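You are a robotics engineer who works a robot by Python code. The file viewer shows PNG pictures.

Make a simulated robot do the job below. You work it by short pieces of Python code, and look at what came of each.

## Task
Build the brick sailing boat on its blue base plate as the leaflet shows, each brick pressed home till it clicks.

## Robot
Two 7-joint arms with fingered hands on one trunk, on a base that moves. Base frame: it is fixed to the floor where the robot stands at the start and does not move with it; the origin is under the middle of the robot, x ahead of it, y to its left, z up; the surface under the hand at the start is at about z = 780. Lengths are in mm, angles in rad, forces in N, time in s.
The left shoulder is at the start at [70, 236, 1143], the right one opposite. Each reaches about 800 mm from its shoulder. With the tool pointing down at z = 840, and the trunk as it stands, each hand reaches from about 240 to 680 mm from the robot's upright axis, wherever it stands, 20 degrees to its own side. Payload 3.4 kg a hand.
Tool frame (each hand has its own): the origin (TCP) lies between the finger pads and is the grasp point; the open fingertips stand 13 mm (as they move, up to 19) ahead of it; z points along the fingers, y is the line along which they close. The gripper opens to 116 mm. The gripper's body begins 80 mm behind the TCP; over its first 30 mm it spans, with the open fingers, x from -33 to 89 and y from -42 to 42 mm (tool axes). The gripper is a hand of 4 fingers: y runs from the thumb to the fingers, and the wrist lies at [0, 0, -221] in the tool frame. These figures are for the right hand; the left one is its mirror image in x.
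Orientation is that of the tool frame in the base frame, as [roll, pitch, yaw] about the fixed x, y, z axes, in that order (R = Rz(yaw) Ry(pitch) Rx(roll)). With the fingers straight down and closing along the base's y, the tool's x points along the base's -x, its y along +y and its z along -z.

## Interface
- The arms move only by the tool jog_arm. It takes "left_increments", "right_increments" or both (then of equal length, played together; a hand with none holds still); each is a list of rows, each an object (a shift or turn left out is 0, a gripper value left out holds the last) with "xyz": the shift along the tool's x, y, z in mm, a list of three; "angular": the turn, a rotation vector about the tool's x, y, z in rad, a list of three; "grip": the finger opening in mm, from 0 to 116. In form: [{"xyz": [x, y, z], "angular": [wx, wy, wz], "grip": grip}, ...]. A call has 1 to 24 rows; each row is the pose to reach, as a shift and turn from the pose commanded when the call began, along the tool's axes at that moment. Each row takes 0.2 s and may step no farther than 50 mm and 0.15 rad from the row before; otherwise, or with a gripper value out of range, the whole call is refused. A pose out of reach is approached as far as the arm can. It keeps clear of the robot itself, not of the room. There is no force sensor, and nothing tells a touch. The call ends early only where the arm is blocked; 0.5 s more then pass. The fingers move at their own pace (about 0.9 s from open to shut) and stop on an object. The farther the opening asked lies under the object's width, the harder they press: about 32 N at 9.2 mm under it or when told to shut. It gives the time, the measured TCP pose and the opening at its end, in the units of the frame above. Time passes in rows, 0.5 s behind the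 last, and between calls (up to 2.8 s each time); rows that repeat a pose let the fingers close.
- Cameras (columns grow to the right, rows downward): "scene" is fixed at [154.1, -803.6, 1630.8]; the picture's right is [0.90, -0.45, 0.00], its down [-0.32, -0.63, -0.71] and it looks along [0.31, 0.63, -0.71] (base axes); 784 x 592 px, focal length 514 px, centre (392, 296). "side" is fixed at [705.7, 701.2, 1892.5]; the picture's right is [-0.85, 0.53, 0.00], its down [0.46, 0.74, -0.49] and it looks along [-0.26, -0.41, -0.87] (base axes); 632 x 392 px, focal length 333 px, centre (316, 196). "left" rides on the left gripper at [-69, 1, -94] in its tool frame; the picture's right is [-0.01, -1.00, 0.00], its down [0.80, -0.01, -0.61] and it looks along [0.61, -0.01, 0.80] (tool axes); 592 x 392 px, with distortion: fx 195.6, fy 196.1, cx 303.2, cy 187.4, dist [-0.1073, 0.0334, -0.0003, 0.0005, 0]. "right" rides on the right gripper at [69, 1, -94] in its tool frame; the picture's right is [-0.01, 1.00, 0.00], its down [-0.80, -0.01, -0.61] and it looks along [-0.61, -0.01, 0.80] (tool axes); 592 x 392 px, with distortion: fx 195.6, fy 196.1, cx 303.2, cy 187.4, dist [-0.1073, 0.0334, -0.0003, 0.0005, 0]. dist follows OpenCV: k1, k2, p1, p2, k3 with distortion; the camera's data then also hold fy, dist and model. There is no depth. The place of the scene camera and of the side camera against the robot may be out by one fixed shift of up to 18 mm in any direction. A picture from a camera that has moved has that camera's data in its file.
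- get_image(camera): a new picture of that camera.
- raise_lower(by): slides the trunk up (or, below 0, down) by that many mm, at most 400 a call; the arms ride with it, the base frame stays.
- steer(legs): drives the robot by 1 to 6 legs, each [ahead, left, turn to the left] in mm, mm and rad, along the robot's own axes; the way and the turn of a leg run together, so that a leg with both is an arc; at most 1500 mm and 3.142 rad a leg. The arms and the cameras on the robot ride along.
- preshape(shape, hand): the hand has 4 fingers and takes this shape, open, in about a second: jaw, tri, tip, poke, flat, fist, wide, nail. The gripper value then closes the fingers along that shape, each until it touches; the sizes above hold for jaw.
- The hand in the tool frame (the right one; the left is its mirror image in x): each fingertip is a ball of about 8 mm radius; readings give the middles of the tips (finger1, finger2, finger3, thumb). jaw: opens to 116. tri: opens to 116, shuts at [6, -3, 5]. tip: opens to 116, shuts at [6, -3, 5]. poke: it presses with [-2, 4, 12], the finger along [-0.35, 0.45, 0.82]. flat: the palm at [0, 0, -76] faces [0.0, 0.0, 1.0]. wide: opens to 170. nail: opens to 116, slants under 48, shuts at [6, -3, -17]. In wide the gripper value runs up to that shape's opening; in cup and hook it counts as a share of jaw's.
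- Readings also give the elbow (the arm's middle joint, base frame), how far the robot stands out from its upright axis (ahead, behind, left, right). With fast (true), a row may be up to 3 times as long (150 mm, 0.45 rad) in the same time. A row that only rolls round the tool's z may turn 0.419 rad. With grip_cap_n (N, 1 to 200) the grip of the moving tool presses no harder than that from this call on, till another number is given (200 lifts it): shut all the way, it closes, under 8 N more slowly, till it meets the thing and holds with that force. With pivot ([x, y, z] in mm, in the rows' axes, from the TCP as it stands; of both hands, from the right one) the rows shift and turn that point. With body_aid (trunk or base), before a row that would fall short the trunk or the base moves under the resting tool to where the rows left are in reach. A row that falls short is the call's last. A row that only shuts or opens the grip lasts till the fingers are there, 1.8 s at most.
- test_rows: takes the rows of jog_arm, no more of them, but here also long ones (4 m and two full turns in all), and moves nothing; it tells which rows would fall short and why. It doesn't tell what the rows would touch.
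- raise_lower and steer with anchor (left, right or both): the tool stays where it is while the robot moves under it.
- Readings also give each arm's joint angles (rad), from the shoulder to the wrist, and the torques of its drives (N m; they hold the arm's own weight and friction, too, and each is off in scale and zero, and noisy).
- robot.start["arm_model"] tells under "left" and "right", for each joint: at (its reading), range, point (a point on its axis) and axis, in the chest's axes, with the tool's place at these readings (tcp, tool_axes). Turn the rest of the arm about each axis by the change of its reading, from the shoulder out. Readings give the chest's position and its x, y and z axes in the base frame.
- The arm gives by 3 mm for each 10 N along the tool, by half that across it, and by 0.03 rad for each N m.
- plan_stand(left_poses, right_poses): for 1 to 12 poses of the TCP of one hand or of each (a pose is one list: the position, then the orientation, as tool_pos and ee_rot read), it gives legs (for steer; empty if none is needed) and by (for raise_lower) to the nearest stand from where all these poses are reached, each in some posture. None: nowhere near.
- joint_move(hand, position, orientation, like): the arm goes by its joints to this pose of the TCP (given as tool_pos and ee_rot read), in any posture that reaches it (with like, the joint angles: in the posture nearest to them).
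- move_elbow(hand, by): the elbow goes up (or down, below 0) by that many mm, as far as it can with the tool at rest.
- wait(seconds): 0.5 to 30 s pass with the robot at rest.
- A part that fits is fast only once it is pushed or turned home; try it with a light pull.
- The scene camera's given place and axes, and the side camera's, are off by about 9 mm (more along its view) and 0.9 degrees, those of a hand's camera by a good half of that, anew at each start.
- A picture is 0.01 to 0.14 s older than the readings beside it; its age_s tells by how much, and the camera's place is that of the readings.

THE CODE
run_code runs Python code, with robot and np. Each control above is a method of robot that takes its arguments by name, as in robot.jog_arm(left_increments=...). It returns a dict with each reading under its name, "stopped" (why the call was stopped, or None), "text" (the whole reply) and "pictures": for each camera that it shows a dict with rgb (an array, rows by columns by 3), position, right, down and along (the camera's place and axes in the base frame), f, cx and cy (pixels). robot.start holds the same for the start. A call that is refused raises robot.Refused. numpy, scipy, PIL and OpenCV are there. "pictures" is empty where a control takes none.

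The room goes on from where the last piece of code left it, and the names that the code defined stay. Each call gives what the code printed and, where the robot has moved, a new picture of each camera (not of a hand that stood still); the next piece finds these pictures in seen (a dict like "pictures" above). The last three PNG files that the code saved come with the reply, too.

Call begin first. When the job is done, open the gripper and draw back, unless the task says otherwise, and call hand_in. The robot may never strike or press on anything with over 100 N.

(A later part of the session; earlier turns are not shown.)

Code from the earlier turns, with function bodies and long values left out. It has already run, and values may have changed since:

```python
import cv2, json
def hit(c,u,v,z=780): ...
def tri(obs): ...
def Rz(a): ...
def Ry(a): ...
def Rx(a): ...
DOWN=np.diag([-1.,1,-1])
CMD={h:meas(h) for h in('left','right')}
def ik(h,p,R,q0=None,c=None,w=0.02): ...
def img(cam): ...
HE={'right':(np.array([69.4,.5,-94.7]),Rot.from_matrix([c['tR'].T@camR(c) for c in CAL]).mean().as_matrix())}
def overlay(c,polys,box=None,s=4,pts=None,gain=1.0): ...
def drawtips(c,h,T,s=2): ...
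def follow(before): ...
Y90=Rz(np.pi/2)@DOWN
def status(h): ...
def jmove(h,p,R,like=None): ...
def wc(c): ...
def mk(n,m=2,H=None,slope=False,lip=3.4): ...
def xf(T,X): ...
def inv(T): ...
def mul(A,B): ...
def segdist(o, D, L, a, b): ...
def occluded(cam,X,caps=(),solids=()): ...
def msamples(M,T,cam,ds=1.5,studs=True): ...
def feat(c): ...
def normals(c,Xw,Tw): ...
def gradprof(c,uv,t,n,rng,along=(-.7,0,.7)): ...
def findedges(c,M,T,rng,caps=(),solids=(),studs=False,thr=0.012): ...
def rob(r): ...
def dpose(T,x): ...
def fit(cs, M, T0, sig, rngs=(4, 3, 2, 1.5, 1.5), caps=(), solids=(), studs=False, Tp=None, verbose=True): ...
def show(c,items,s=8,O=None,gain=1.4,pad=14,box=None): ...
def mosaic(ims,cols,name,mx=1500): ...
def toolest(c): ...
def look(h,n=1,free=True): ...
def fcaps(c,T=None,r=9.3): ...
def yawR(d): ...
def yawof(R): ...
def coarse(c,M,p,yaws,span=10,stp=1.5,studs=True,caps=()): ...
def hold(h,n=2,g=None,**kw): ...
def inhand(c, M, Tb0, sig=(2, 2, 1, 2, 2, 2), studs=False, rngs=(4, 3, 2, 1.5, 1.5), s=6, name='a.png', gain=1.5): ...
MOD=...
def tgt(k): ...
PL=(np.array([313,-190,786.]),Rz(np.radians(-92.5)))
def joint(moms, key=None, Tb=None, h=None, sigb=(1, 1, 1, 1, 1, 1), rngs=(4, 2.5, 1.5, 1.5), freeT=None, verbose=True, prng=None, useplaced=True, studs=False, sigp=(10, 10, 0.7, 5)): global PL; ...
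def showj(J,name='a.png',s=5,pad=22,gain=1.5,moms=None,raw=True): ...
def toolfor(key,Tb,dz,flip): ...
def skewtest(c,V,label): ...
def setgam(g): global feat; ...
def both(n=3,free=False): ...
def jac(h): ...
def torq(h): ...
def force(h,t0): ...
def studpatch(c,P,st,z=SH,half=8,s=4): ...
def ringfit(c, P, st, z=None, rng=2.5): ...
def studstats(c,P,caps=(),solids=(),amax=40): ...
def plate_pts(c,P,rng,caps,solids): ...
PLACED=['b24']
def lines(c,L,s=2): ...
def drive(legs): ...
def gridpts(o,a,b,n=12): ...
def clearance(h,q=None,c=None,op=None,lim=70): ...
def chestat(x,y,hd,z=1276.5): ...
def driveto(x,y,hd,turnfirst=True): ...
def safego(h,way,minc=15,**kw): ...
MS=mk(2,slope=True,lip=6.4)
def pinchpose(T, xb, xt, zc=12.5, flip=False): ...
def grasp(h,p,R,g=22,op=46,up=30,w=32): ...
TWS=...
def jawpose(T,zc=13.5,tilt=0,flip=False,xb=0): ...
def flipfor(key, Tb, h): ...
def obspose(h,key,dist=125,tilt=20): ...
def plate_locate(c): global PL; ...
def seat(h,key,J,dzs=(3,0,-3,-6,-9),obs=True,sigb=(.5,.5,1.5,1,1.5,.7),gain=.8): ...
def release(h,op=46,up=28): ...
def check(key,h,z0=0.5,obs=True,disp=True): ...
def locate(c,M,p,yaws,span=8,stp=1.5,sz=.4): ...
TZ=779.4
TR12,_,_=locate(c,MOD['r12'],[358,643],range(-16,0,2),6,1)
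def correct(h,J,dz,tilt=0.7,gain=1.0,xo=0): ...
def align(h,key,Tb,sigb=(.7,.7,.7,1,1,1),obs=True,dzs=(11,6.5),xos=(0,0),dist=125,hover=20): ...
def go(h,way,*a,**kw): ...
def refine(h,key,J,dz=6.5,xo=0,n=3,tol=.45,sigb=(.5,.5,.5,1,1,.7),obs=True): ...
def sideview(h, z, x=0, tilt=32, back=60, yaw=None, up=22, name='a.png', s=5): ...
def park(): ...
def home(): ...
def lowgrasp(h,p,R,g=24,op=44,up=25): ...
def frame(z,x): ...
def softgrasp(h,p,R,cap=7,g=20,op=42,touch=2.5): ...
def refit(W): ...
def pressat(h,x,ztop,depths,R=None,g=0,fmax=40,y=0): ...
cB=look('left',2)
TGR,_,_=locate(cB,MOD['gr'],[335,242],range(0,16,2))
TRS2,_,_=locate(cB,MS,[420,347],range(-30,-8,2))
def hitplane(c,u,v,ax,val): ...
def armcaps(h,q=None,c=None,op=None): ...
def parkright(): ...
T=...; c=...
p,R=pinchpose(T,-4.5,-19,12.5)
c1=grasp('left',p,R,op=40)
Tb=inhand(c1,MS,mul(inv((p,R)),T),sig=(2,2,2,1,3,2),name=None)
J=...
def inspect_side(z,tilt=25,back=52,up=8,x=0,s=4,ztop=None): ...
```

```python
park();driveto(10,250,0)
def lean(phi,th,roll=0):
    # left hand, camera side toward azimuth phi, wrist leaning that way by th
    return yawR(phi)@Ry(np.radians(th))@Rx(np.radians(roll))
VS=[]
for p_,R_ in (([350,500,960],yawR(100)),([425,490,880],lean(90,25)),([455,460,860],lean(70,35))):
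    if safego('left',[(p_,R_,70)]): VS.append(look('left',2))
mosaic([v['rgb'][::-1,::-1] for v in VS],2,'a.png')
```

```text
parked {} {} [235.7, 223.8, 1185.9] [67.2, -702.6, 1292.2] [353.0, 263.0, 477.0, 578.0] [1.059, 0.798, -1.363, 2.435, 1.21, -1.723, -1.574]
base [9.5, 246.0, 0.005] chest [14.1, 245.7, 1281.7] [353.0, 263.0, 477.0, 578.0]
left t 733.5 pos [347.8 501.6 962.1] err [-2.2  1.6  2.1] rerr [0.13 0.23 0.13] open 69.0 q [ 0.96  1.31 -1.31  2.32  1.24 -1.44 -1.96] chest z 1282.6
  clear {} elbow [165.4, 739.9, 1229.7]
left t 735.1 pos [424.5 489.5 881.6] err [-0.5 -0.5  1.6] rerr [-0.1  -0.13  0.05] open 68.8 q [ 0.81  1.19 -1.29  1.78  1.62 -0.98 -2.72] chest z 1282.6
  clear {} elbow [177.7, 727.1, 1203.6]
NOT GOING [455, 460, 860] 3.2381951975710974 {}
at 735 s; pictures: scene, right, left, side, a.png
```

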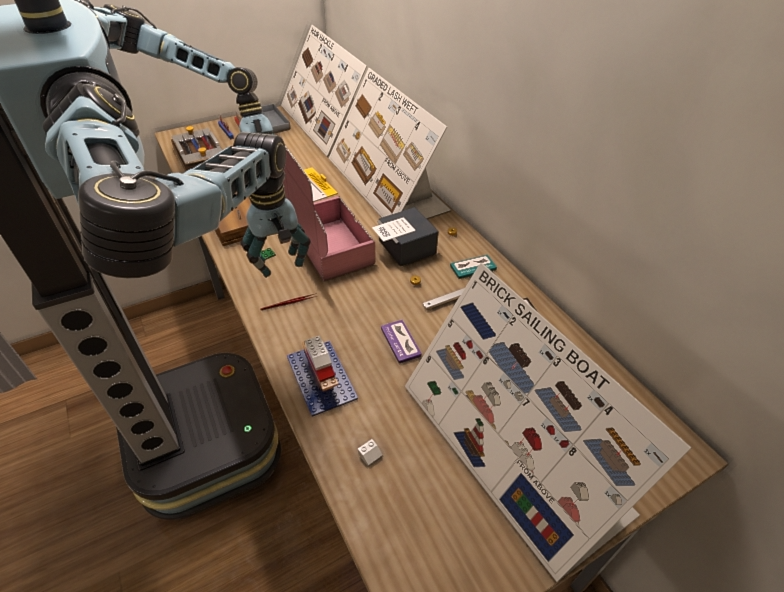

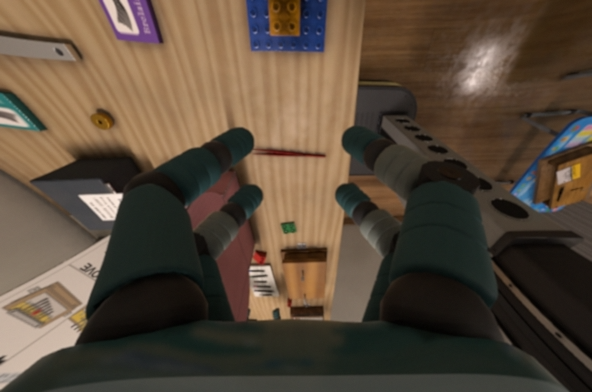

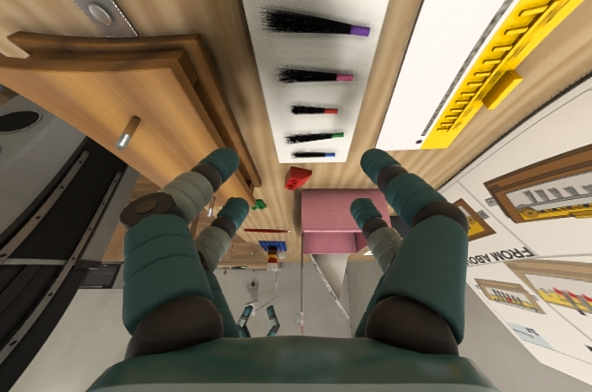

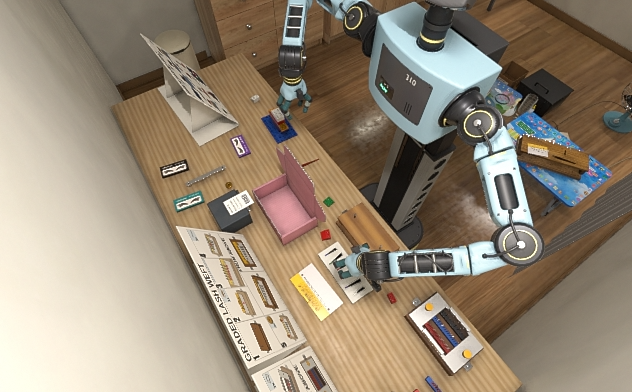

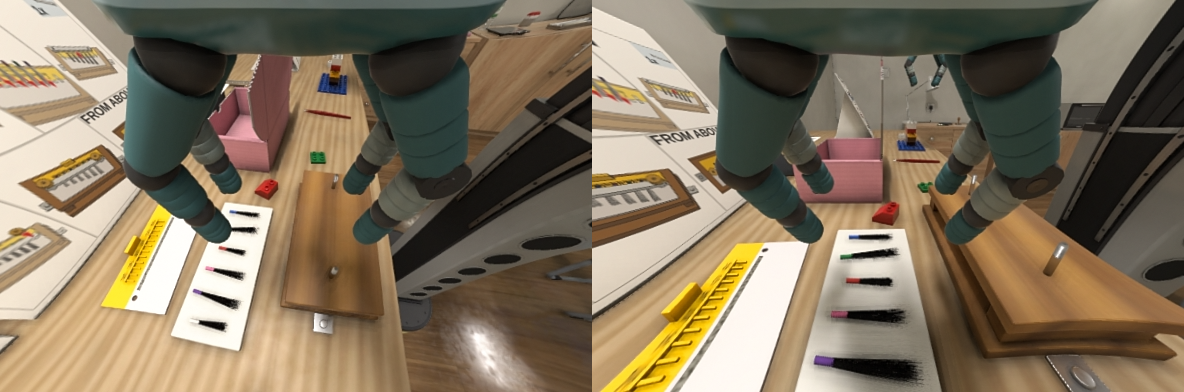

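```python
def rr(v,u_,v_): return (v,592-u_,392-v_)
print('block top far corner',tri([rr(VS[0],302,172),rr(VS[1],341,190),(cB,354,73)]))
print('block top near corner',tri([rr(VS[0],283,299),rr(VS[1],416,333)]))
print('peg top',tri([rr(VS[0],334,176),(cB,283,15)]))
print('base corner',hit(*rr(VS[1],332,212),TZ+8),hit(*rr(VS[1],392,358),TZ))
print('card',[hit(*rr(VS[1],*uv),TZ+4).round() for uv in((240,229),(312,229))],'card2',[hit(*rr(VS[1],*uv),TZ+2).round() for uv in((216,243),(142,243))])
print('box',[hit(*rr(VS[1],*uv),TZ).round() for uv in((291,202),(215,203))],hitplane(*rr(VS[1],290,160),1,300))
for uv in ((450,122),(470,100),(500,84),(550,60),(590,43)): print('flap',hitplane(cB,*uv,0,427))
for uv in ((250,78),(252,110),(258,132),(268,146),(262,58)): print('flap0',hitplane(*rr(VS[0],*uv),0,427))
T,O,qq=locate(VS[1],MS,TRS2[0],yawof(TRS2[1])+np.arange(-4,5,2),4,1)
mosaic([overlay(VS[0],[],[290,170,390,350],5)[::-1,::-1]],1,'a.png')
```

```text
block top far corner [355.36 327.4  819.35]
block top near corner [350.69 532.38 815.46]
peg top [306.75 358.25 850.07]
base corner [362.51 340.72 787.4 ] [353.66 532.1  779.4 ]
card [array([493., 381., 783.]), array([396., 379., 783.])] card2 [array([517., 408., 781.]), array([613., 412., 781.])]
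box [array([424., 293., 779.]), array([556., 298., 779.])] [426.12 300.   855.02]
flap [427.   299.52 852.48]
flap [427.   317.49 861.75]
flap [427.   329.23 876.87]
flap [427.   339.86 892.48]
flap [427.   343.98 900.2 ]
flap0 [427.   338.69 968.92]
flap0 [427.   346.25 933.45]
flap0 [427.   334.79 894.36]
flap0 [427.   293.26 839.72]
flap0 [427.   285.27 975.46]
 fit p [419.85 345.86 779.22] rpy [ -0.01  -0.02 -19.75] n 156 inl 133 med 0.16 sd [0.12 0.62 0.36 0.1  0.1  0.49]
at 735 s; pictures: a.png
```

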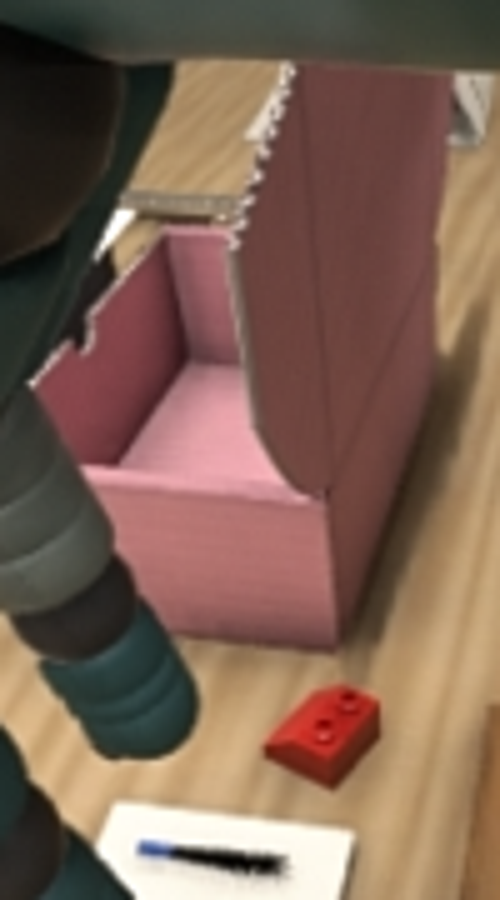

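```python
fl=np.array([[427,y,z] for z in np.arange(852,976,4.) for y in np.arange(270,348,4.) if y<=np.interp(z,[852,862,877,893,905,975],[300,318,330,341,347,347])]+[[427,np.interp(z,[852,862,877,893,905,975],[300,318,330,341,347,347]),z] for z in np.arange(852,976,3.)])
LOC={'flap':np.vstack([fl,gridpts([426,200,850],[0,100,0],[0,0,200],6)]),'box':np.vstack([gridpts([425,299,780],[135,0,0],[0,0,74],5),gridpts([425,200,780],[0,99,0],[0,0,74],5)]),
 'block':np.vstack([gridpts([240,325,818],[116,0,0],[0,210,0],5),gridpts([362,322,790],[0,213,0],[-6,0,28],5)]),'peg':np.vstack([gridpts([304,355,818],[6,0,0],[0,0,34],3),gridpts([304,361,818],[6,0,0],[0,0,34],3),gridpts([302,490,818],[6,0,0],[0,0,34],3)]),
 'card':gridpts([396,380,786],[97,0,0],[0,215,0],5)}
def sdbox(X,lo,hi,r=0):
    lo=np.array(lo)+r;hi=np.array(hi)-r;d=np.maximum(np.maximum(lo-X,X-hi),0);return np.linalg.norm(d,axis=1)-r
def sdcap(X,a,b,r):
    a=np.array(a,float);b=np.array(b,float);t=np.clip((X-a)@(b-a)/((b-a)@(b-a)),0,1);return np.linalg.norm(X-a-t[:,None]*(b-a),axis=1)-r
def handclear(p,R,op=40,det=False):
    out={};ky=46+max(0,op-28)*.17
    for n,Xw in LOC.items():
        X=(Xw-p)@R;A=np.abs(X[:,:2]);Y=np.c_[A,X[:,2]]
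        d={'palm':sdbox(X,[-33,-44,-130],[33,44,-76],10),'hbox':sdbox(X,[25,-19,-132],[57,19,-98],2),'cam':sdbox(X,[-92,-17,-125],[-55,17,-78],6),'arm':sdbox(X,[-70,-8,-140],[-25,8,-100],4),
           'wrist':sdcap(X,[0,0,-140],[0,0,-180],38),'drum':sdcap(X,[0,0,-215],[0,0,-225],58),'f1':sdcap(Y,[19,op/2+8,5],[19,ky,-37],9.5),'f2':sdcap(Y,[19,ky,-37],[19,30,-90],12)}
        for k,v in d.items(): out[n,k]=v.min()
    if det: return {k:round(float(v)) for k,v in out.items() if v<25}
    return min(v+(8 if k==('card','f1') else 0) for k,v in out.items())
res=[];Ts=(np.array([420,347.3,TZ]),Rz(np.radians(-20.3)))
for flip in (0,1):
  for xt in(-19,19):
    for th in range(0,61,5):
      for ro in(-12,-6,0,6,12):
        for dy in(-10,0,10):
          R=Ts[1]@Rz(np.radians(dy))@(DOWN if flip else np.diag([1.,-1,-1]))@Ry(np.radians(th*(1 if xt<0 else -1)))@Rx(np.radians(ro))
          p=xf(Ts,[-7,0,13.5])-R@[xt,0,4.5];res.append((round(float(handclear(p,R)),1),flip,xt,th,ro,dy,p,R))
res.sort(key=lambda r:-r[0]+.35*abs(r[4])+.2*abs(r[5]))
for r in res[:8]: print(r[:6],handclear(r[6],r[7],det=True))
for th in (35,40,45):
    R=lean(69.7,th);p=xf(Ts,[0,0,10])-R@[-19,0,4.5];print(th,handclear(p,R,det=True))
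```

```text
(0.6, 0, -19, 35, 0, 0) {('flap', 'palm'): 23, ('flap', 'hbox'): 11, ('flap', 'f1'): 9, ('flap', 'f2'): 11, ('box', 'f1'): 1, ('box', 'f2'): 10, ('block', 'cam'): 3, ('block', 'f1'): 13, ('block', 'f2'): 10, ('peg', 'cam'): 8, ('peg', 'arm'): 18, ('card', 'f1'): -2}
(1.8, 0, -19, 35, -6, 0) {('flap', 'palm'): 23, ('flap', 'hbox'): 11, ('flap', 'f1'): 10, ('flap', 'f2'): 13, ('box', 'f1'): 3, ('box', 'f2'): 12, ('block', 'cam'): 2, ('block', 'f1'): 12, ('block', 'f2'): 10, ('peg', 'cam'): 18, ('card', 'f1'): -3, ('card', 'f2'): 25}
(3.5, 1, 19, 30, 12, 0) {('flap', 'palm'): 15, ('flap', 'cam'): 3, ('flap', 'arm'): 13, ('flap', 'f1'): 8, ('flap', 'f2'): 8, ('box', 'f1'): 4, ('box', 'f2'): 10, ('block', 'f1'): 18, ('block', 'f2'): 16, ('card', 'f1'): -4, ('card', 'f2'): 22}
(0.9, 0, -19, 35, 0, -10) {('flap', 'palm'): 23, ('flap', 'hbox'): 10, ('flap', 'f1'): 15, ('flap', 'f2'): 19, ('box', 'f1'): 1, ('box', 'f2'): 18, ('block', 'cam'): 3, ('block', 'f1'): 6, ('block', 'f2'): 4, ('card', 'f1'): 0}
(-1.5, 0, -19, 30, 0, 0) {('flap', 'palm'): 14, ('flap', 'hbox'): 0, ('flap', 'f1'): 6, ('flap', 'f2'): 6, ('box', 'f1'): -1, ('box', 'f2'): 5, ('block', 'cam'): 12, ('block', 'f1'): 16, ('block', 'f2'): 14, ('peg', 'cam'): 8, ('peg', 'arm'): 21, ('card', 'f1'): -2}
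(2.6, 1, 19, 25, 12, 0) {('flap', 'palm'): 6, ('flap', 'cam'): 8, ('flap', 'arm'): 13, ('flap', 'wrist'): 25, ('flap', 'f1'): 4, ('flap', 'f2'): 3, ('box', 'f1'): 3, ('box', 'f2'): 4, ('block', 'f1'): 21, ('block', 'f2'): 20, ('card', 'f1'): -5, ('card', 'f2'): 23}
(0.0, 0, -19, 30, -6, 0) {('flap', 'palm'): 15, ('flap', 'hbox'): 0, ('flap', 'f1'): 6, ('flap', 'f2'): 7, ('box', 'f1'): 1, ('box', 'f2'): 7, ('block', 'cam'): 11, ('block', 'f1'): 16, ('block', 'f2'): 14, ('peg', 'cam'): 18, ('card', 'f1'): -3}
(1.9, 0, -19, 30, -12, 0) {('flap', 'palm'): 15, ('flap', 'hbox'): 2, ('flap', 'f1'): 8, ('flap', 'f2'): 8, ('box', 'f1'): 4, ('box', 'f2'): 10, ('block', 'cam'): 9, ('block', 'f1'): 18, ('block', 'f2'): 16, ('card', 'f1'): -4, ('card', 'f2'): 22}
35 {('flap', 'palm'): 11, ('flap', 'hbox'): -2, ('flap', 'f2'): 22, ('box', 'f1'): 0, ('box', 'f2'): 13, ('block', 'f1'): 14, ('block', 'f2'): 16, ('card', 'f1'): 11}
40 {('flap', 'palm'): 20, ('flap', 'hbox'): 6, ('box', 'f1'): 2, ('box', 'f2'): 17, ('block', 'f1'): 16, ('block', 'f2'): 16, ('card', 'cam'): 22, ('card', 'f1'): 10}
45 {('flap', 'hbox'): 17, ('box', 'f1'): 4, ('box', 'f2'): 22, ('block', 'f1'): 17, ('block', 'f2'): 17, ('card', 'cam'): 13, ('card', 'f1'): 9, ('card', 'f2'): 23}
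at 735 s; pictures: none, as the robot has not moved
```

```python
for n in LOC: LOC[n]=LOC[n][np.linalg.norm(LOC[n][:,:2]-[400,370],axis=1)<175]
def bestgrasp(Ts,show_=1,rolls=(-6,0,6),dys=(0,),xb=-7,zc=13.5):
    res=[]
    for flip,xt in ((0,-19),(1,19)):
        for th in range(10,56,5):
            for ro in rolls:
                for dy in dys:
                    R=Ts[1]@Rz(np.radians(dy))@(DOWN if flip else np.diag([1.,-1,-1]))@Ry(np.radians(th*(1 if xt<0 else -1)))@Rx(np.radians(ro))
                    p=xf(Ts,[xb,0,zc])-R@[xt,0,4.5];res.append((round(float(handclear(p,R)),1),flip,xt,th,ro,dy,p,R))
    res.sort(key=lambda r:-r[0]+.25*abs(r[4])+.2*abs(r[5]))
    for r in res[:show_]: print(Ts[0][:2],round(yawof(Ts[1])),r[:6],{k:v for k,v in handclear(r[6],r[7],det=True).items() if v<14})
    return res[0]
for xy in ((408,347),(398,345),(392,335)):
    for yw in(-20,-40,-60,-80): bestgrasp((np.array([*xy,TZ]),Rz(np.radians(yw))),rolls=(0,))
print('top drag poses')
for phi in (90,105,120,135):
    for th in (35,42,50):
        R=lean(phi,th);print(phi,th,[round(float(handclear(np.array(q_)-R@[-19,0,4.5],R,op=0))) for q_ in ((414,349,812),(392,343,812))])
```

```text
[408. 347.] -20 (3.0, 0, -19, 30, 0, 0) {('flap', 'hbox'): 11, ('box', 'f1'): 3, ('block', 'cam'): 12, ('block', 'f1'): 7, ('block', 'f2'): 6, ('peg', 'cam'): 3, ('card', 'f1'): -2}
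[408. 347.] -40 (-2.0, 0, -19, 20, 0, 0) {('flap', 'palm'): 6, ('flap', 'hbox'): -2, ('box', 'f1'): 6, ('block', 'f1'): 2, ('block', 'f2'): 3, ('card', 'f1'): 0}
[408. 347.] -60 (-2.3, 0, -19, 20, 0, 0) {('flap', 'palm'): 2, ('flap', 'hbox'): -2, ('flap', 'wrist'): 13, ('flap', 'f2'): 9, ('block', 'f1'): -2, ('block', 'f2'): 2, ('card', 'f1'): 5}
[408. 347.] -80 (-2.7, 0, -19, 25, 0, 0) {('flap', 'palm'): 5, ('flap', 'hbox'): -2, ('flap', 'f2'): 10, ('block', 'f1'): -3, ('block', 'f2'): 1, ('card', 'f1'): 12}
[398. 345.] -20 (-0.8, 0, -19, 35, 0, 0) {('box', 'f1'): 8, ('block', 'cam'): 3, ('block', 'f1'): 0, ('block', 'f2'): 3, ('peg', 'cam'): -1, ('peg', 'arm'): 13, ('card', 'f1'): 0}
[398. 345.] -40 (-4.7, 0, -19, 15, 0, 0) {('flap', 'palm'): 4, ('flap', 'hbox'): -2, ('flap', 'wrist'): 13, ('flap', 'f2'): 9, ('box', 'f1'): 13, ('block', 'f1'): -5, ('block', 'f2'): 3, ('card', 'f1'): 2}
[398. 345.] -60 (-7.9, 0, -19, 25, 0, 0) {('flap', 'palm'): 13, ('flap', 'hbox'): 5, ('block', 'f1'): -8, ('block', 'f2'): 1, ('card', 'f1'): 7}
[398. 345.] -80 (-7.7, 0, -19, 25, 0, 0) {('flap', 'palm'): 5, ('flap', 'hbox'): 8, ('flap', 'f2'): 7, ('block', 'f1'): -8, ('block', 'f2'): 1}
[392. 335.] -20 (2.9, 1, 19, 40, 0, 0) {('flap', 'cam'): 10, ('box', 'f1'): 12, ('block', 'f1'): 6, ('block', 'f2'): 8, ('peg', 'palm'): 7, ('peg', 'hbox'): 3, ('card', 'f1'): 7}
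[392. 335.] -40 (-2.1, 0, -19, 15, 0, 0) {('flap', 'palm'): 2, ('flap', 'hbox'): -2, ('flap', 'f2'): 5, ('block', 'f1'): -2, ('block', 'f2'): 9, ('card', 'f1'): 10}
[392. 335.] -60 (-8.0, 0, -19, 30, 0, 0) {('block', 'cam'): 12, ('block', 'f1'): -8, ('block', 'f2'): -1}
[392. 335.] -80 (-8.0, 0, -19, 40, 0, 0) {('box', 'f1'): 9, ('block', 'cam'): -1, ('block', 'f1'): -8, ('block', 'f2'): -5}
top drag poses
90 35 [0, -1]
90 42 [11, 3]
90 50 [11, 2]
105 35 [3, 3]
105 42 [14, 2]
105 50 [9, -6]
120 35 [6, 3]
120 42 [9, 1]
120 50 [-6, -6]
135 35 [8, 4]
135 42 [9, 2]
135 50 [-6, -5]
at 735 s; pictures: none, as the robot has not moved
```

```python
import inspect
print(MOD.keys(),TRS2,TR12,TWS,TGR)
c=look('left',3)
from PIL import Image
Image.fromarray(cv2.resize(c['rgb'],None,fx=2.4,fy=2.4,interpolation=cv2.INTER_CUBIC)).save('a.png')
Image.fromarray(cv2.resize(img('scene')['rgb'],None,fx=1.8,fy=1.8,interpolation=cv2.INTER_CUBIC)).save('b.png')
Image.fromarray(cv2.resize(img('side')['rgb'],None,fx=2.2,fy=2.2,interpolation=cv2.INTER_CUBIC)).save('c.png')
```

```text
dict_keys(['b24', 'b23a', 'b23b', 'or', 'r23', 'rs1', 'w22', 'ws1', 'r12', 'rs2', 'ws2', 'gr']) (array([419.96, 348.39, 779.29]), array([[ 0.94,  0.35, -0.  ],
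       [-0.35,  0.94,  0.  ],
       [ 0.  , -0.  ,  1.  ]])) (array([358.  , 643.64, 779.28]), array([[ 0.99,  0.16, -0.  ],
       [-0.16,  0.99,  0.  ],
       [ 0.  , -0.  ,  1.  ]])) (array([ 329.79, -384.32,  779.67]), array([[ 0.19,  0.98, -0.  ],
       [-0.98,  0.19,  0.  ],
       [ 0.  ,  0.  ,  1.  ]])) (array([334.99, 238.86, 779.05]), array([[ 0.99, -0.17,  0.  ],
       [ 0.17,  0.99, -0.  ],
       [-0.  ,  0.  ,  1.  ]]))
at 735 s; pictures: a.png, b.png, c.png
```

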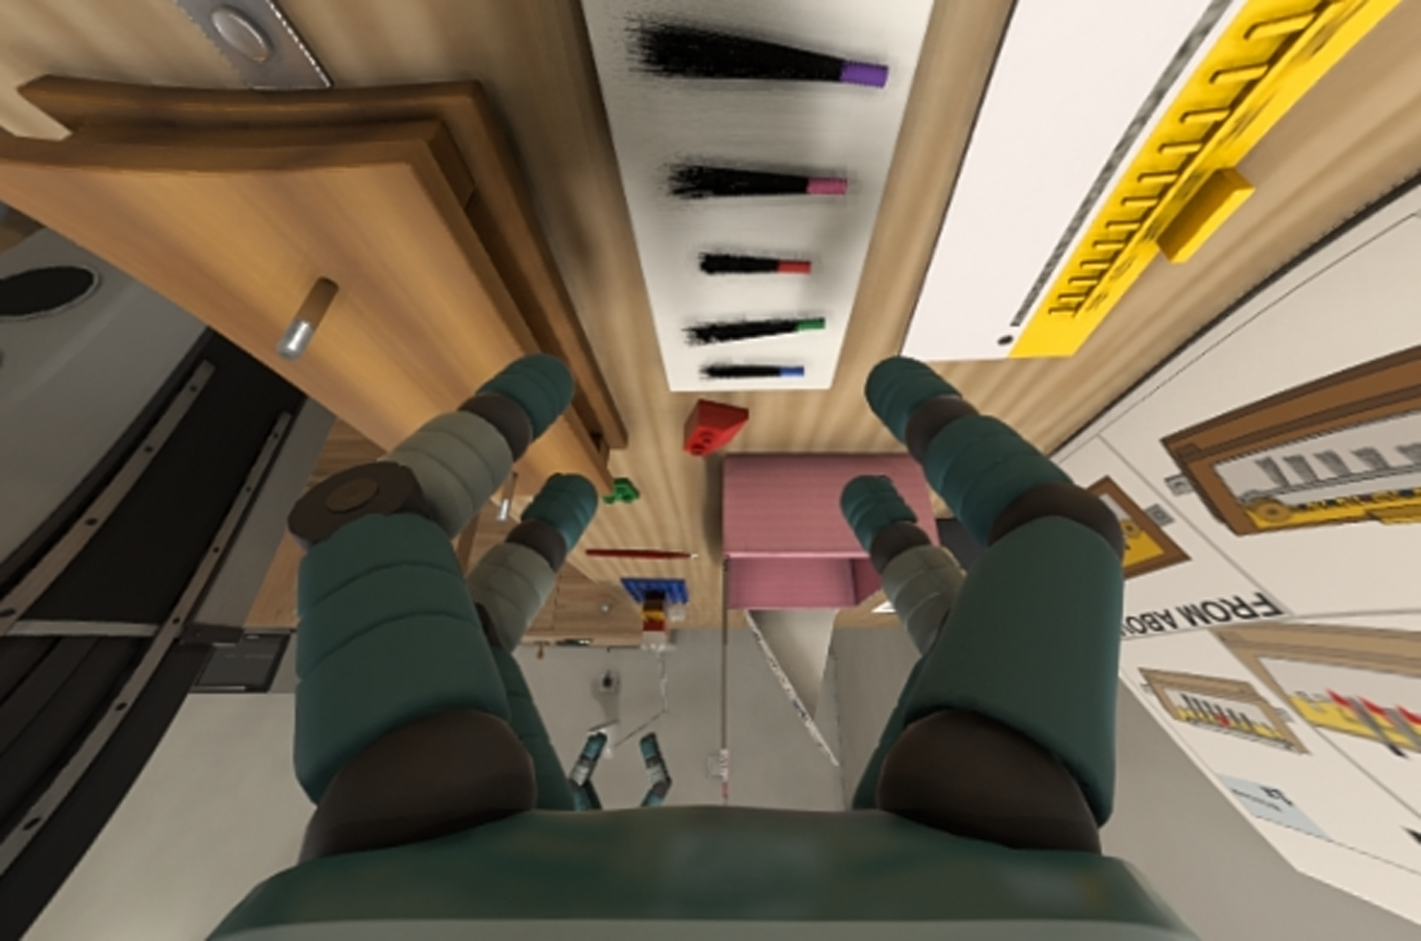

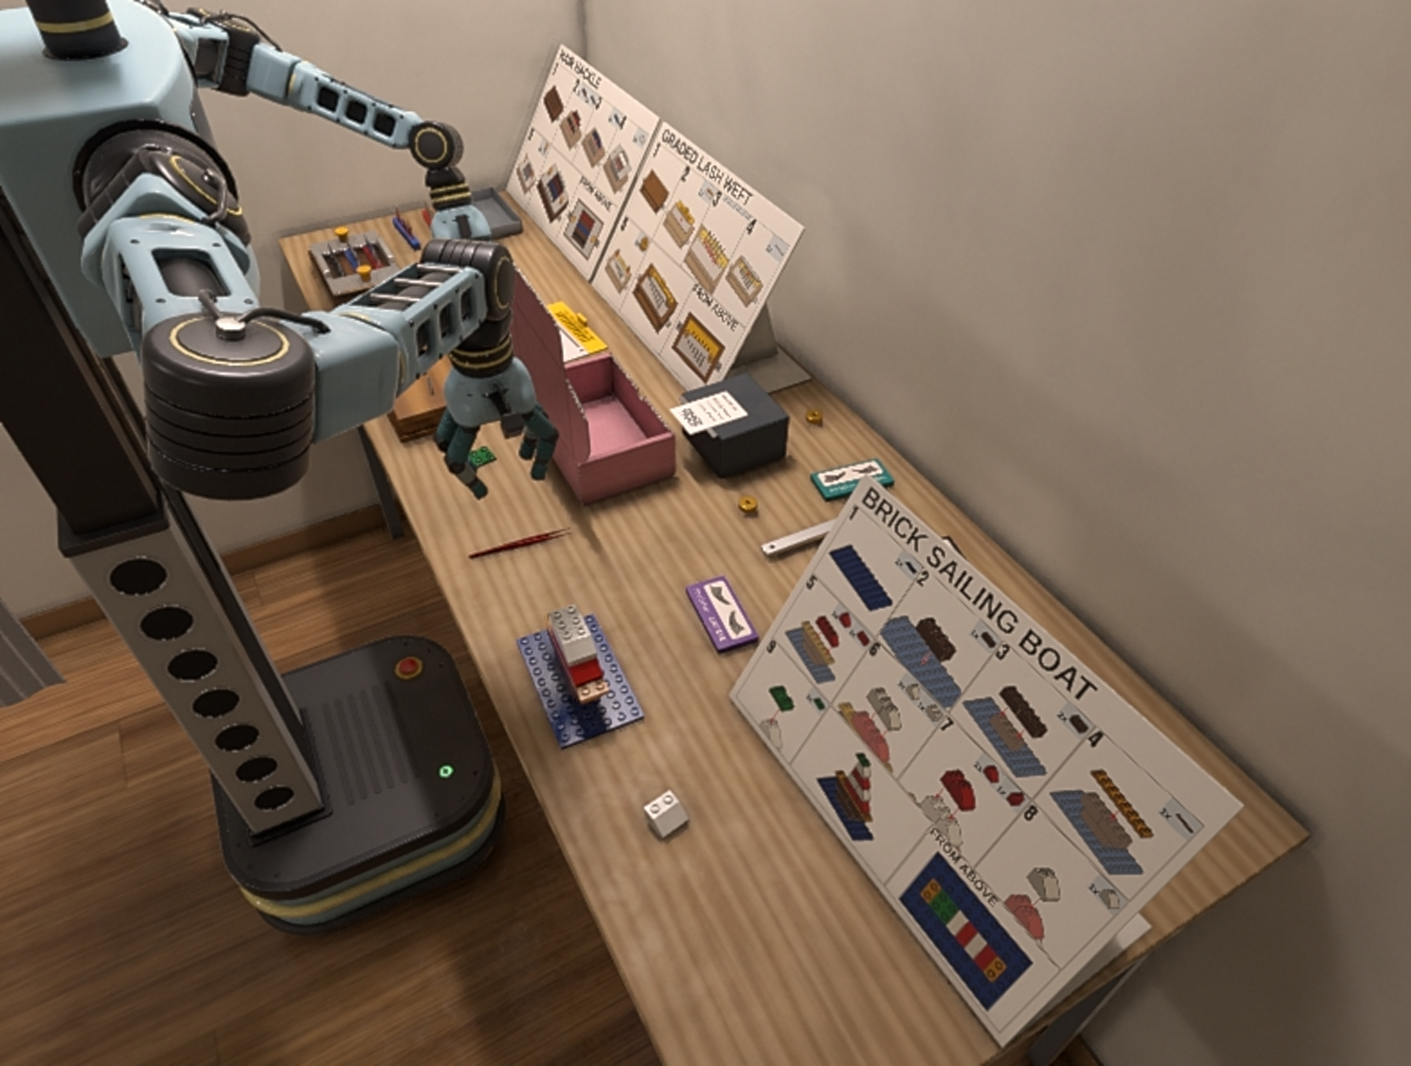

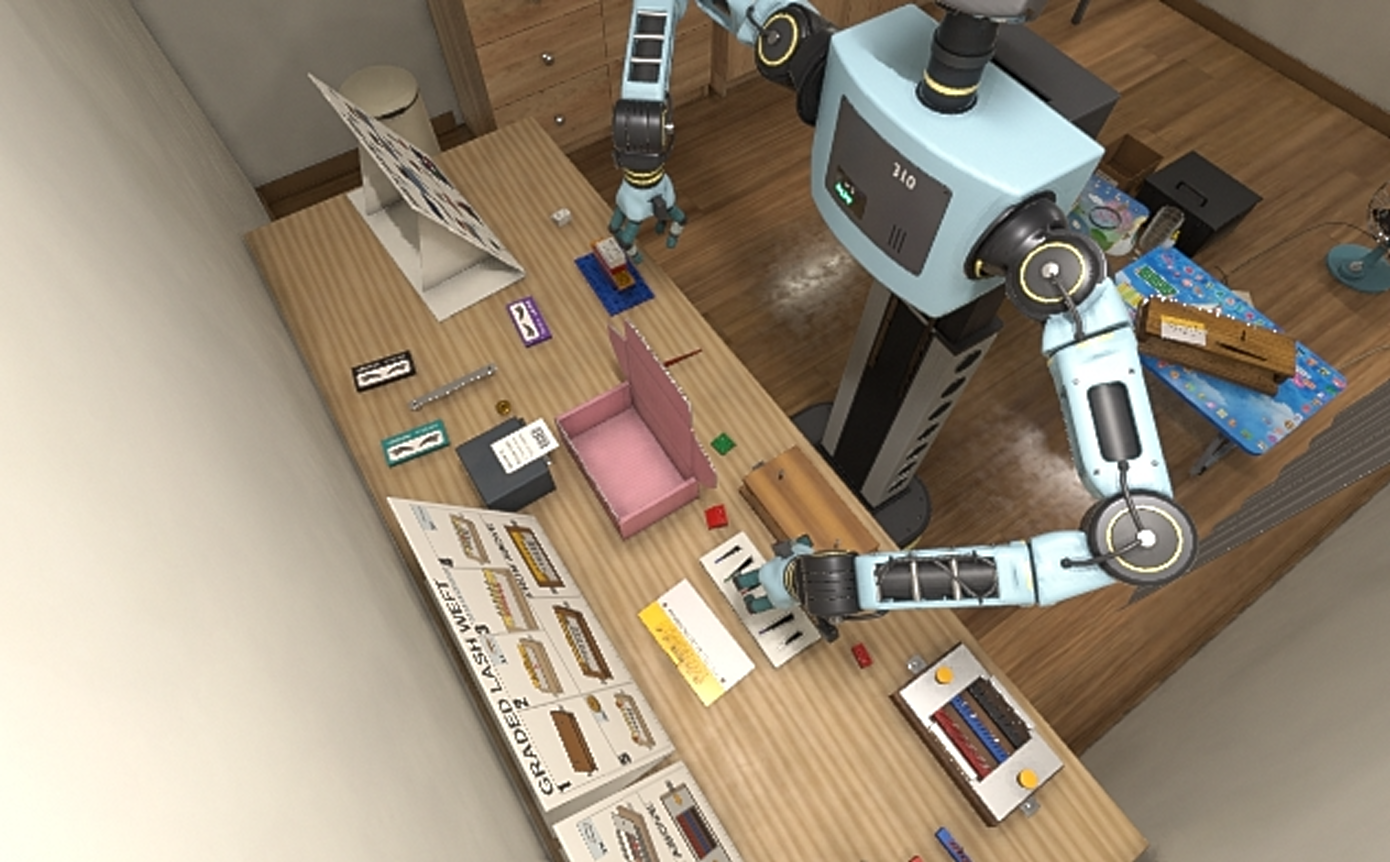

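```python
T,O,q=locate(c,MOD['rs2'],TRS2[0],[-20],4,1);print(T[0],yawof(T[1]),q)
Ts=TRS2
def lp(Ts,pit,ro,xb,zc,yw=0):
    R=Rz(np.radians(yw))@Ts[1]@np.diag([1.,-1,-1])@Ry(np.radians(pit))@Rx(np.radians(ro));return xf(Ts,[xb,0,zc])-R@[-19,0,4.5],R
res=[]
for pit in (25,28,31,34,37,40):
  for ro in (-9,-6,-3,0,3,6,9):
    for xb,zc in ((-7,13.5),(-7,14.5),(-5,14)):
      for yw in (0,-6,-12):
        p,R=lp(Ts,pit,ro,xb,zc,yw);res.append((handclear(p,R,38),pit,ro,xb,zc,yw))
res.sort(reverse=True)
for r in res[:10]+[r for r in res if r[5]==0][:6]:
    p,R=lp(Ts,*r[1:]);print(np.round(r,1),handclear(p,R,38,True))
p,R=lp(Ts,*res[0][1:]);print(ik('left',p,R,w=.002))
```

```text
 fit p [419.79 345.43 779.25] rpy [ -0.01  -0.02 -19.84] n 157 inl 132 med 0.14 sd [0.12 0.62 0.36 0.1  0.1  0.49]
[419.79 345.43 779.25] -19.842066281063538 0.8407643312101911
[ 4.4 34.  -6.  -7.  14.5  0. ] {('flap', 'palm'): 22, ('flap', 'hbox'): 10, ('flap', 'f1'): 10, ('flap', 'f2'): 12, ('box', 'f1'): 5, ('box', 'f2'): 12, ('block', 'cam'): 4, ('block', 'f1'): 13, ('block', 'f2'): 11, ('peg', 'cam'): 19, ('card', 'f1'): -3}
[ 4.3 34.  -6.  -7.  14.5 -6. ] {('flap', 'palm'): 22, ('flap', 'hbox'): 9, ('flap', 'f1'): 13, ('flap', 'f2'): 16, ('box', 'f1'): 4, ('box', 'f2'): 16, ('block', 'cam'): 5, ('block', 'f1'): 11, ('block', 'f2'): 9, ('card', 'f1'): -1}
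[ 3.7 34.  -9.  -7.  14.5  0. ] {('flap', 'palm'): 22, ('flap', 'hbox'): 10, ('flap', 'f1'): 10, ('flap', 'f2'): 12, ('box', 'f1'): 6, ('box', 'f2'): 13, ('block', 'cam'): 4, ('block', 'f1'): 14, ('block', 'f2'): 12, ('peg', 'cam'): 24, ('card', 'f1'): -3, ('card', 'f2'): 24}
[  3.6  34.   -6.   -7.   14.5 -12. ] {('flap', 'palm'): 22, ('flap', 'hbox'): 9, ('flap', 'f1'): 16, ('flap', 'f2'): 21, ('box', 'f1'): 4, ('box', 'f2'): 21, ('block', 'cam'): 4, ('block', 'f1'): 9, ('block', 'f2'): 7, ('card', 'f1'): -1}
[ 3.6 34.  -6.  -5.  14.   0. ] {('flap', 'palm'): 20, ('flap', 'hbox'): 8, ('flap', 'f1'): 8, ('flap', 'f2'): 10, ('box', 'f1'): 4, ('box', 'f2'): 10, ('block', 'cam'): 4, ('block', 'f1'): 15, ('block', 'f2'): 12, ('peg', 'cam'): 19, ('card', 'f1'): -2}
[ 3.5 34.  -6.  -7.  13.5 -6. ] {('flap', 'palm'): 22, ('flap', 'hbox'): 9, ('flap', 'f1'): 13, ('flap', 'f2'): 16, ('box', 'f1'): 4, ('box', 'f2'): 16, ('block', 'cam'): 4, ('block', 'f1'): 10, ('block', 'f2'): 8, ('card', 'f1'): -2, ('card', 'f2'): 25}
[ 3.4 34.  -3.  -7.  13.5 -6. ] {('flap', 'palm'): 22, ('flap', 'hbox'): 9, ('flap', 'f1'): 13, ('flap', 'f2'): 16, ('box', 'f1'): 3, ('box', 'f2'): 15, ('block', 'cam'): 4, ('block', 'f1'): 9, ('block', 'f2'): 7, ('card', 'f1'): -2}
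[  3.4  34.   -9.   -7.   14.5 -12. ] {('flap', 'palm'): 22, ('flap', 'hbox'): 9, ('flap', 'f1'): 16, ('flap', 'f2'): 20, ('box', 'f1'): 4, ('box', 'f2'): 22, ('block', 'cam'): 3, ('block', 'f1'): 10, ('block', 'f2'): 8, ('card', 'f1'): -1, ('card', 'f2'): 24}
[ 3.4 34.  -9.  -7.  14.5 -6. ] {('flap', 'palm'): 22, ('flap', 'hbox'): 10, ('flap', 'f1'): 13, ('flap', 'f2'): 16, ('box', 'f1'): 5, ('box', 'f2'): 17, ('block', 'cam'): 3, ('block', 'f1'): 12, ('block', 'f2'): 10, ('card', 'f1'): -2, ('card', 'f2'): 24}
[ 3.4 34.  -6.  -7.  13.5  0. ] {('flap', 'palm'): 22, ('flap', 'hbox'): 10, ('flap', 'f1'): 10, ('flap', 'f2'): 12, ('box', 'f1'): 5, ('box', 'f2'): 12, ('block', 'cam'): 3, ('block', 'f1'): 13, ('block', 'f2'): 10, ('peg', 'cam'): 19, ('card', 'f1'): -3, ('card', 'f2'): 25}
[ 4.4 34.  -6.  -7.  14.5  0. ] {('flap', 'palm'): 22, ('flap', 'hbox'): 10, ('flap', 'f1'): 10, ('flap', 'f2'): 12, ('box', 'f1'): 5, ('box', 'f2'): 12, ('block', 'cam'): 4, ('block', 'f1'): 13, ('block', 'f2'): 11, ('peg', 'cam'): 19, ('card', 'f1'): -3}
[ 3.7 34.  -9.  -7.  14.5  0. ] {('flap', 'palm'): 22, ('flap', 'hbox'): 10, ('flap', 'f1'): 10, ('flap', 'f2'): 12, ('box', 'f1'): 6, ('box', 'f2'): 13, ('block', 'cam'): 4, ('block', 'f1'): 14, ('block', 'f2'): 12, ('peg', 'cam'): 24, ('card', 'f1'): -3, ('card', 'f2'): 24}
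[ 3.6 34.  -6.  -5.  14.   0. ] {('flap', 'palm'): 20, ('flap', 'hbox'): 8, ('flap', 'f1'): 8, ('flap', 'f2'): 10, ('box', 'f1'): 4, ('box', 'f2'): 10, ('block', 'cam'): 4, ('block', 'f1'): 15, ('block', 'f2'): 12, ('peg', 'cam'): 19, ('card', 'f1'): -2}
[ 3.4 34.  -6.  -7.  13.5  0. ] {('flap', 'palm'): 22, ('flap', 'hbox'): 10, ('flap', 'f1'): 10, ('flap', 'f2'): 12, ('box', 'f1'): 5, ('box', 'f2'): 12, ('block', 'cam'): 3, ('block', 'f1'): 13, ('block', 'f2'): 10, ('peg', 'cam'): 19, ('card', 'f1'): -3, ('card', 'f2'): 25}
[ 3.3 31.  -9.  -7.  14.5  0. ] {('flap', 'palm'): 17, ('flap', 'hbox'): 3, ('flap', 'f1'): 8, ('flap', 'f2'): 9, ('box', 'f1'): 5, ('box', 'f2'): 10, ('block', 'cam'): 9, ('block', 'f1'): 16, ('block', 'f2'): 14, ('peg', 'cam'): 24, ('card', 'f1'): -3, ('card', 'f2'): 25}
[ 3.3 34.  -3.  -7.  14.5  0. ] {('flap', 'palm'): 22, ('flap', 'hbox'): 9, ('flap', 'f1'): 9, ('flap', 'f2'): 11, ('box', 'f1'): 3, ('box', 'f2'): 10, ('block', 'cam'): 5, ('block', 'f1'): 13, ('block', 'f2'): 11, ('peg', 'cam'): 15, ('card', 'f1'): -2}
(array([ 0.2 ,  0.73, -1.01,  1.9 ,  0.24, -0.85, -0.85]), np.float64(4.45370409075755e-07), np.float64(0.6147322178488737))
at 735 s; pictures: none, as the robot has not moved
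```

```python
pg,Rg=lp(Ts,34,-5,-6.5,14,-4)
for ang in (0,10,20,30,40):
    d=Ts[1]@[-np.sin(np.radians(ang)),0,np.cos(np.radians(ang))]
    print(ang,[round(handclear(pg+d*s,Rg,40),0) for s in (0,5,10,15,20,30,40,60,80,100,130)])
print(pg,clearance('left',ik('left',pg,Rg,w=.002)[0],op=40))
Ro=Y90@Ry(np.radians(-20));print(Ro@HE['right'][1],Ro)
for po in ([340,170,850],[330,150,860]):
    q,e,m=ik('right',po,Ro,w=.002);print(po,q,e,m,clearance('right',q,op=60),xf((np.array(po),Ro),HE['right'][0]))
```

```text
0 [np.float64(3.0), np.float64(3.0), np.float64(3.0), np.float64(3.0), np.float64(2.0), np.float64(-4.0), np.float64(-8.0), np.float64(-8.0), np.float64(-8.0), np.float64(-8.0), np.float64(-8.0)]
10 [np.float64(3.0), np.float64(4.0), np.float64(4.0), np.float64(5.0), np.float64(5.0), np.float64(0.0), np.float64(-4.0), np.float64(-2.0), np.float64(1.0), np.float64(4.0), np.float64(9.0)]
20 [np.float64(3.0), np.float64(4.0), np.float64(5.0), np.float64(6.0), np.float64(7.0), np.float64(5.0), np.float64(3.0), np.float64(7.0), np.float64(13.0), np.float64(18.0), np.float64(24.0)]
30 [np.float64(3.0), np.float64(4.0), np.float64(6.0), np.float64(7.0), np.float64(8.0), np.float64(10.0), np.float64(10.0), np.float64(16.0), np.float64(25.0), np.float64(29.0), np.float64(41.0)]
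40 [np.float64(3.0), np.float64(5.0), np.float64(6.0), np.float64(8.0), np.float64(10.0), np.float64(12.0), np.float64(12.0), np.float64(15.0), np.float64(29.0), np.float64(27.0), np.float64(35.0)]
[426.05 345.52 807.63] {('lid', 'fore'): 70, ('lid', 'wrist'): 9, ('lid', 'cam'): 58, ('lid', 'fing'): 2, ('lid', 'box'): 1}
[[-1.    0.01 -0.01]
 [-0.    0.54  0.84]
 [ 0.01  0.84 -0.54]] [[-0.   -1.    0.  ]
 [-0.94  0.    0.34]
 [-0.34  0.   -0.94]]
[340, 170, 850] [ 0.78  0.85 -1.49  2.04 -2.15  1.03  1.2 ] 3.458340944346109e-06 0.4760873088280104 {('lid', 'fore'): 34, ('lid', 'wrist'): 37, ('lid', 'cam'): 61, ('lid', 'fing'): 22, ('lid', 'box'): 63} [338.29  81.61 915.27]
[330, 150, 860] [ 0.74  0.94 -1.44  2.12 -2.14  1.04  1.17] 4.012767565027324e-06 0.3981523674786498 {('lid', 'fore'): 46, ('lid', 'wrist'): 47, ('lid', 'fing'): 32} [328.29  61.61 925.27]
at 735 s; pictures: none, as the robot has not moved
```

```python
dg=Ts[1]@[-np.sin(np.radians(32)),0,np.cos(np.radians(32))]
ok=safego('left',[([400,480,930],lean(100,25),44),([370,430,930],lean(140,30),44),(pg+dg*130,Rg,42)],minc=5)
print(ok)
if ok:
    ok=safego('right',[([310,60,950],Ro,80),([315,130,880],Ro,90)],minc=12)
    go('left',[(pg+dg*80,Rg,42),(pg+dg*45,Rg,42)],step=15)
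    m=both(free=True)
    T,O,q=locate(m['left'],MOD['rs2'],TRS2[0],[-20],4,1);print(T[0],yawof(T[1]),q)
    Image.fromarray(cv2.resize(m['left']['rgb'],None,fx=2.4,fy=2.4,interpolation=cv2.INTER_CUBIC)).save('a.png')
    Image.fromarray(cv2.resize(m['right']['rgb'],None,fx=2.4,fy=2.4,interpolation=cv2.INTER_CUBIC)).save('b.png')
```

```text
left t 739.2 pos [362.3 369.5 916.1] err [ 0.77 -0.46 -1.72] rerr [0.17 0.07 0.25] open 42.3 q [ 0.54  1.13 -1.35  2.42  0.29 -0.99 -0.56] chest z 1283.0
  clear {('lid', 'fing'): 37} elbow [159.8, 715.3, 1167.2]
True
right t 742.7 pos [311.7 132.6 880.5] err [-3.3  2.6  0.5] rerr [ 0.05  0.19 -0.06] open 90.3 q [ 0.47  1.01 -1.15  2.24 -2.17  1.15  1.1 ] chest z 1284.3
  clear {('lid', 'wrist'): 66, ('lid', 'fing'): 46} elbow [166.5, -208.5, 1139.5]
left t 744.6 pos [403.2 353.4 842.7] err [-0.52 -0.58 -3.07] rerr [0.17 0.07 0.25] open 42.3 q [ 0.52  0.93 -1.38  2.08  0.25 -0.86 -0.6 ] chest z 1284.3
 fit p [420.13 346.85 778.33] rpy [ -0.03  -0.05 -21.19] n 129 inl 116 med 0.18 sd [0.29 0.14 0.25 0.1  0.1  0.27]
[420.13 346.85 778.33] -21.19155991056195 0.8992248062015504
at 745 s; pictures: scene, right, left, side, a.png, b.png
```

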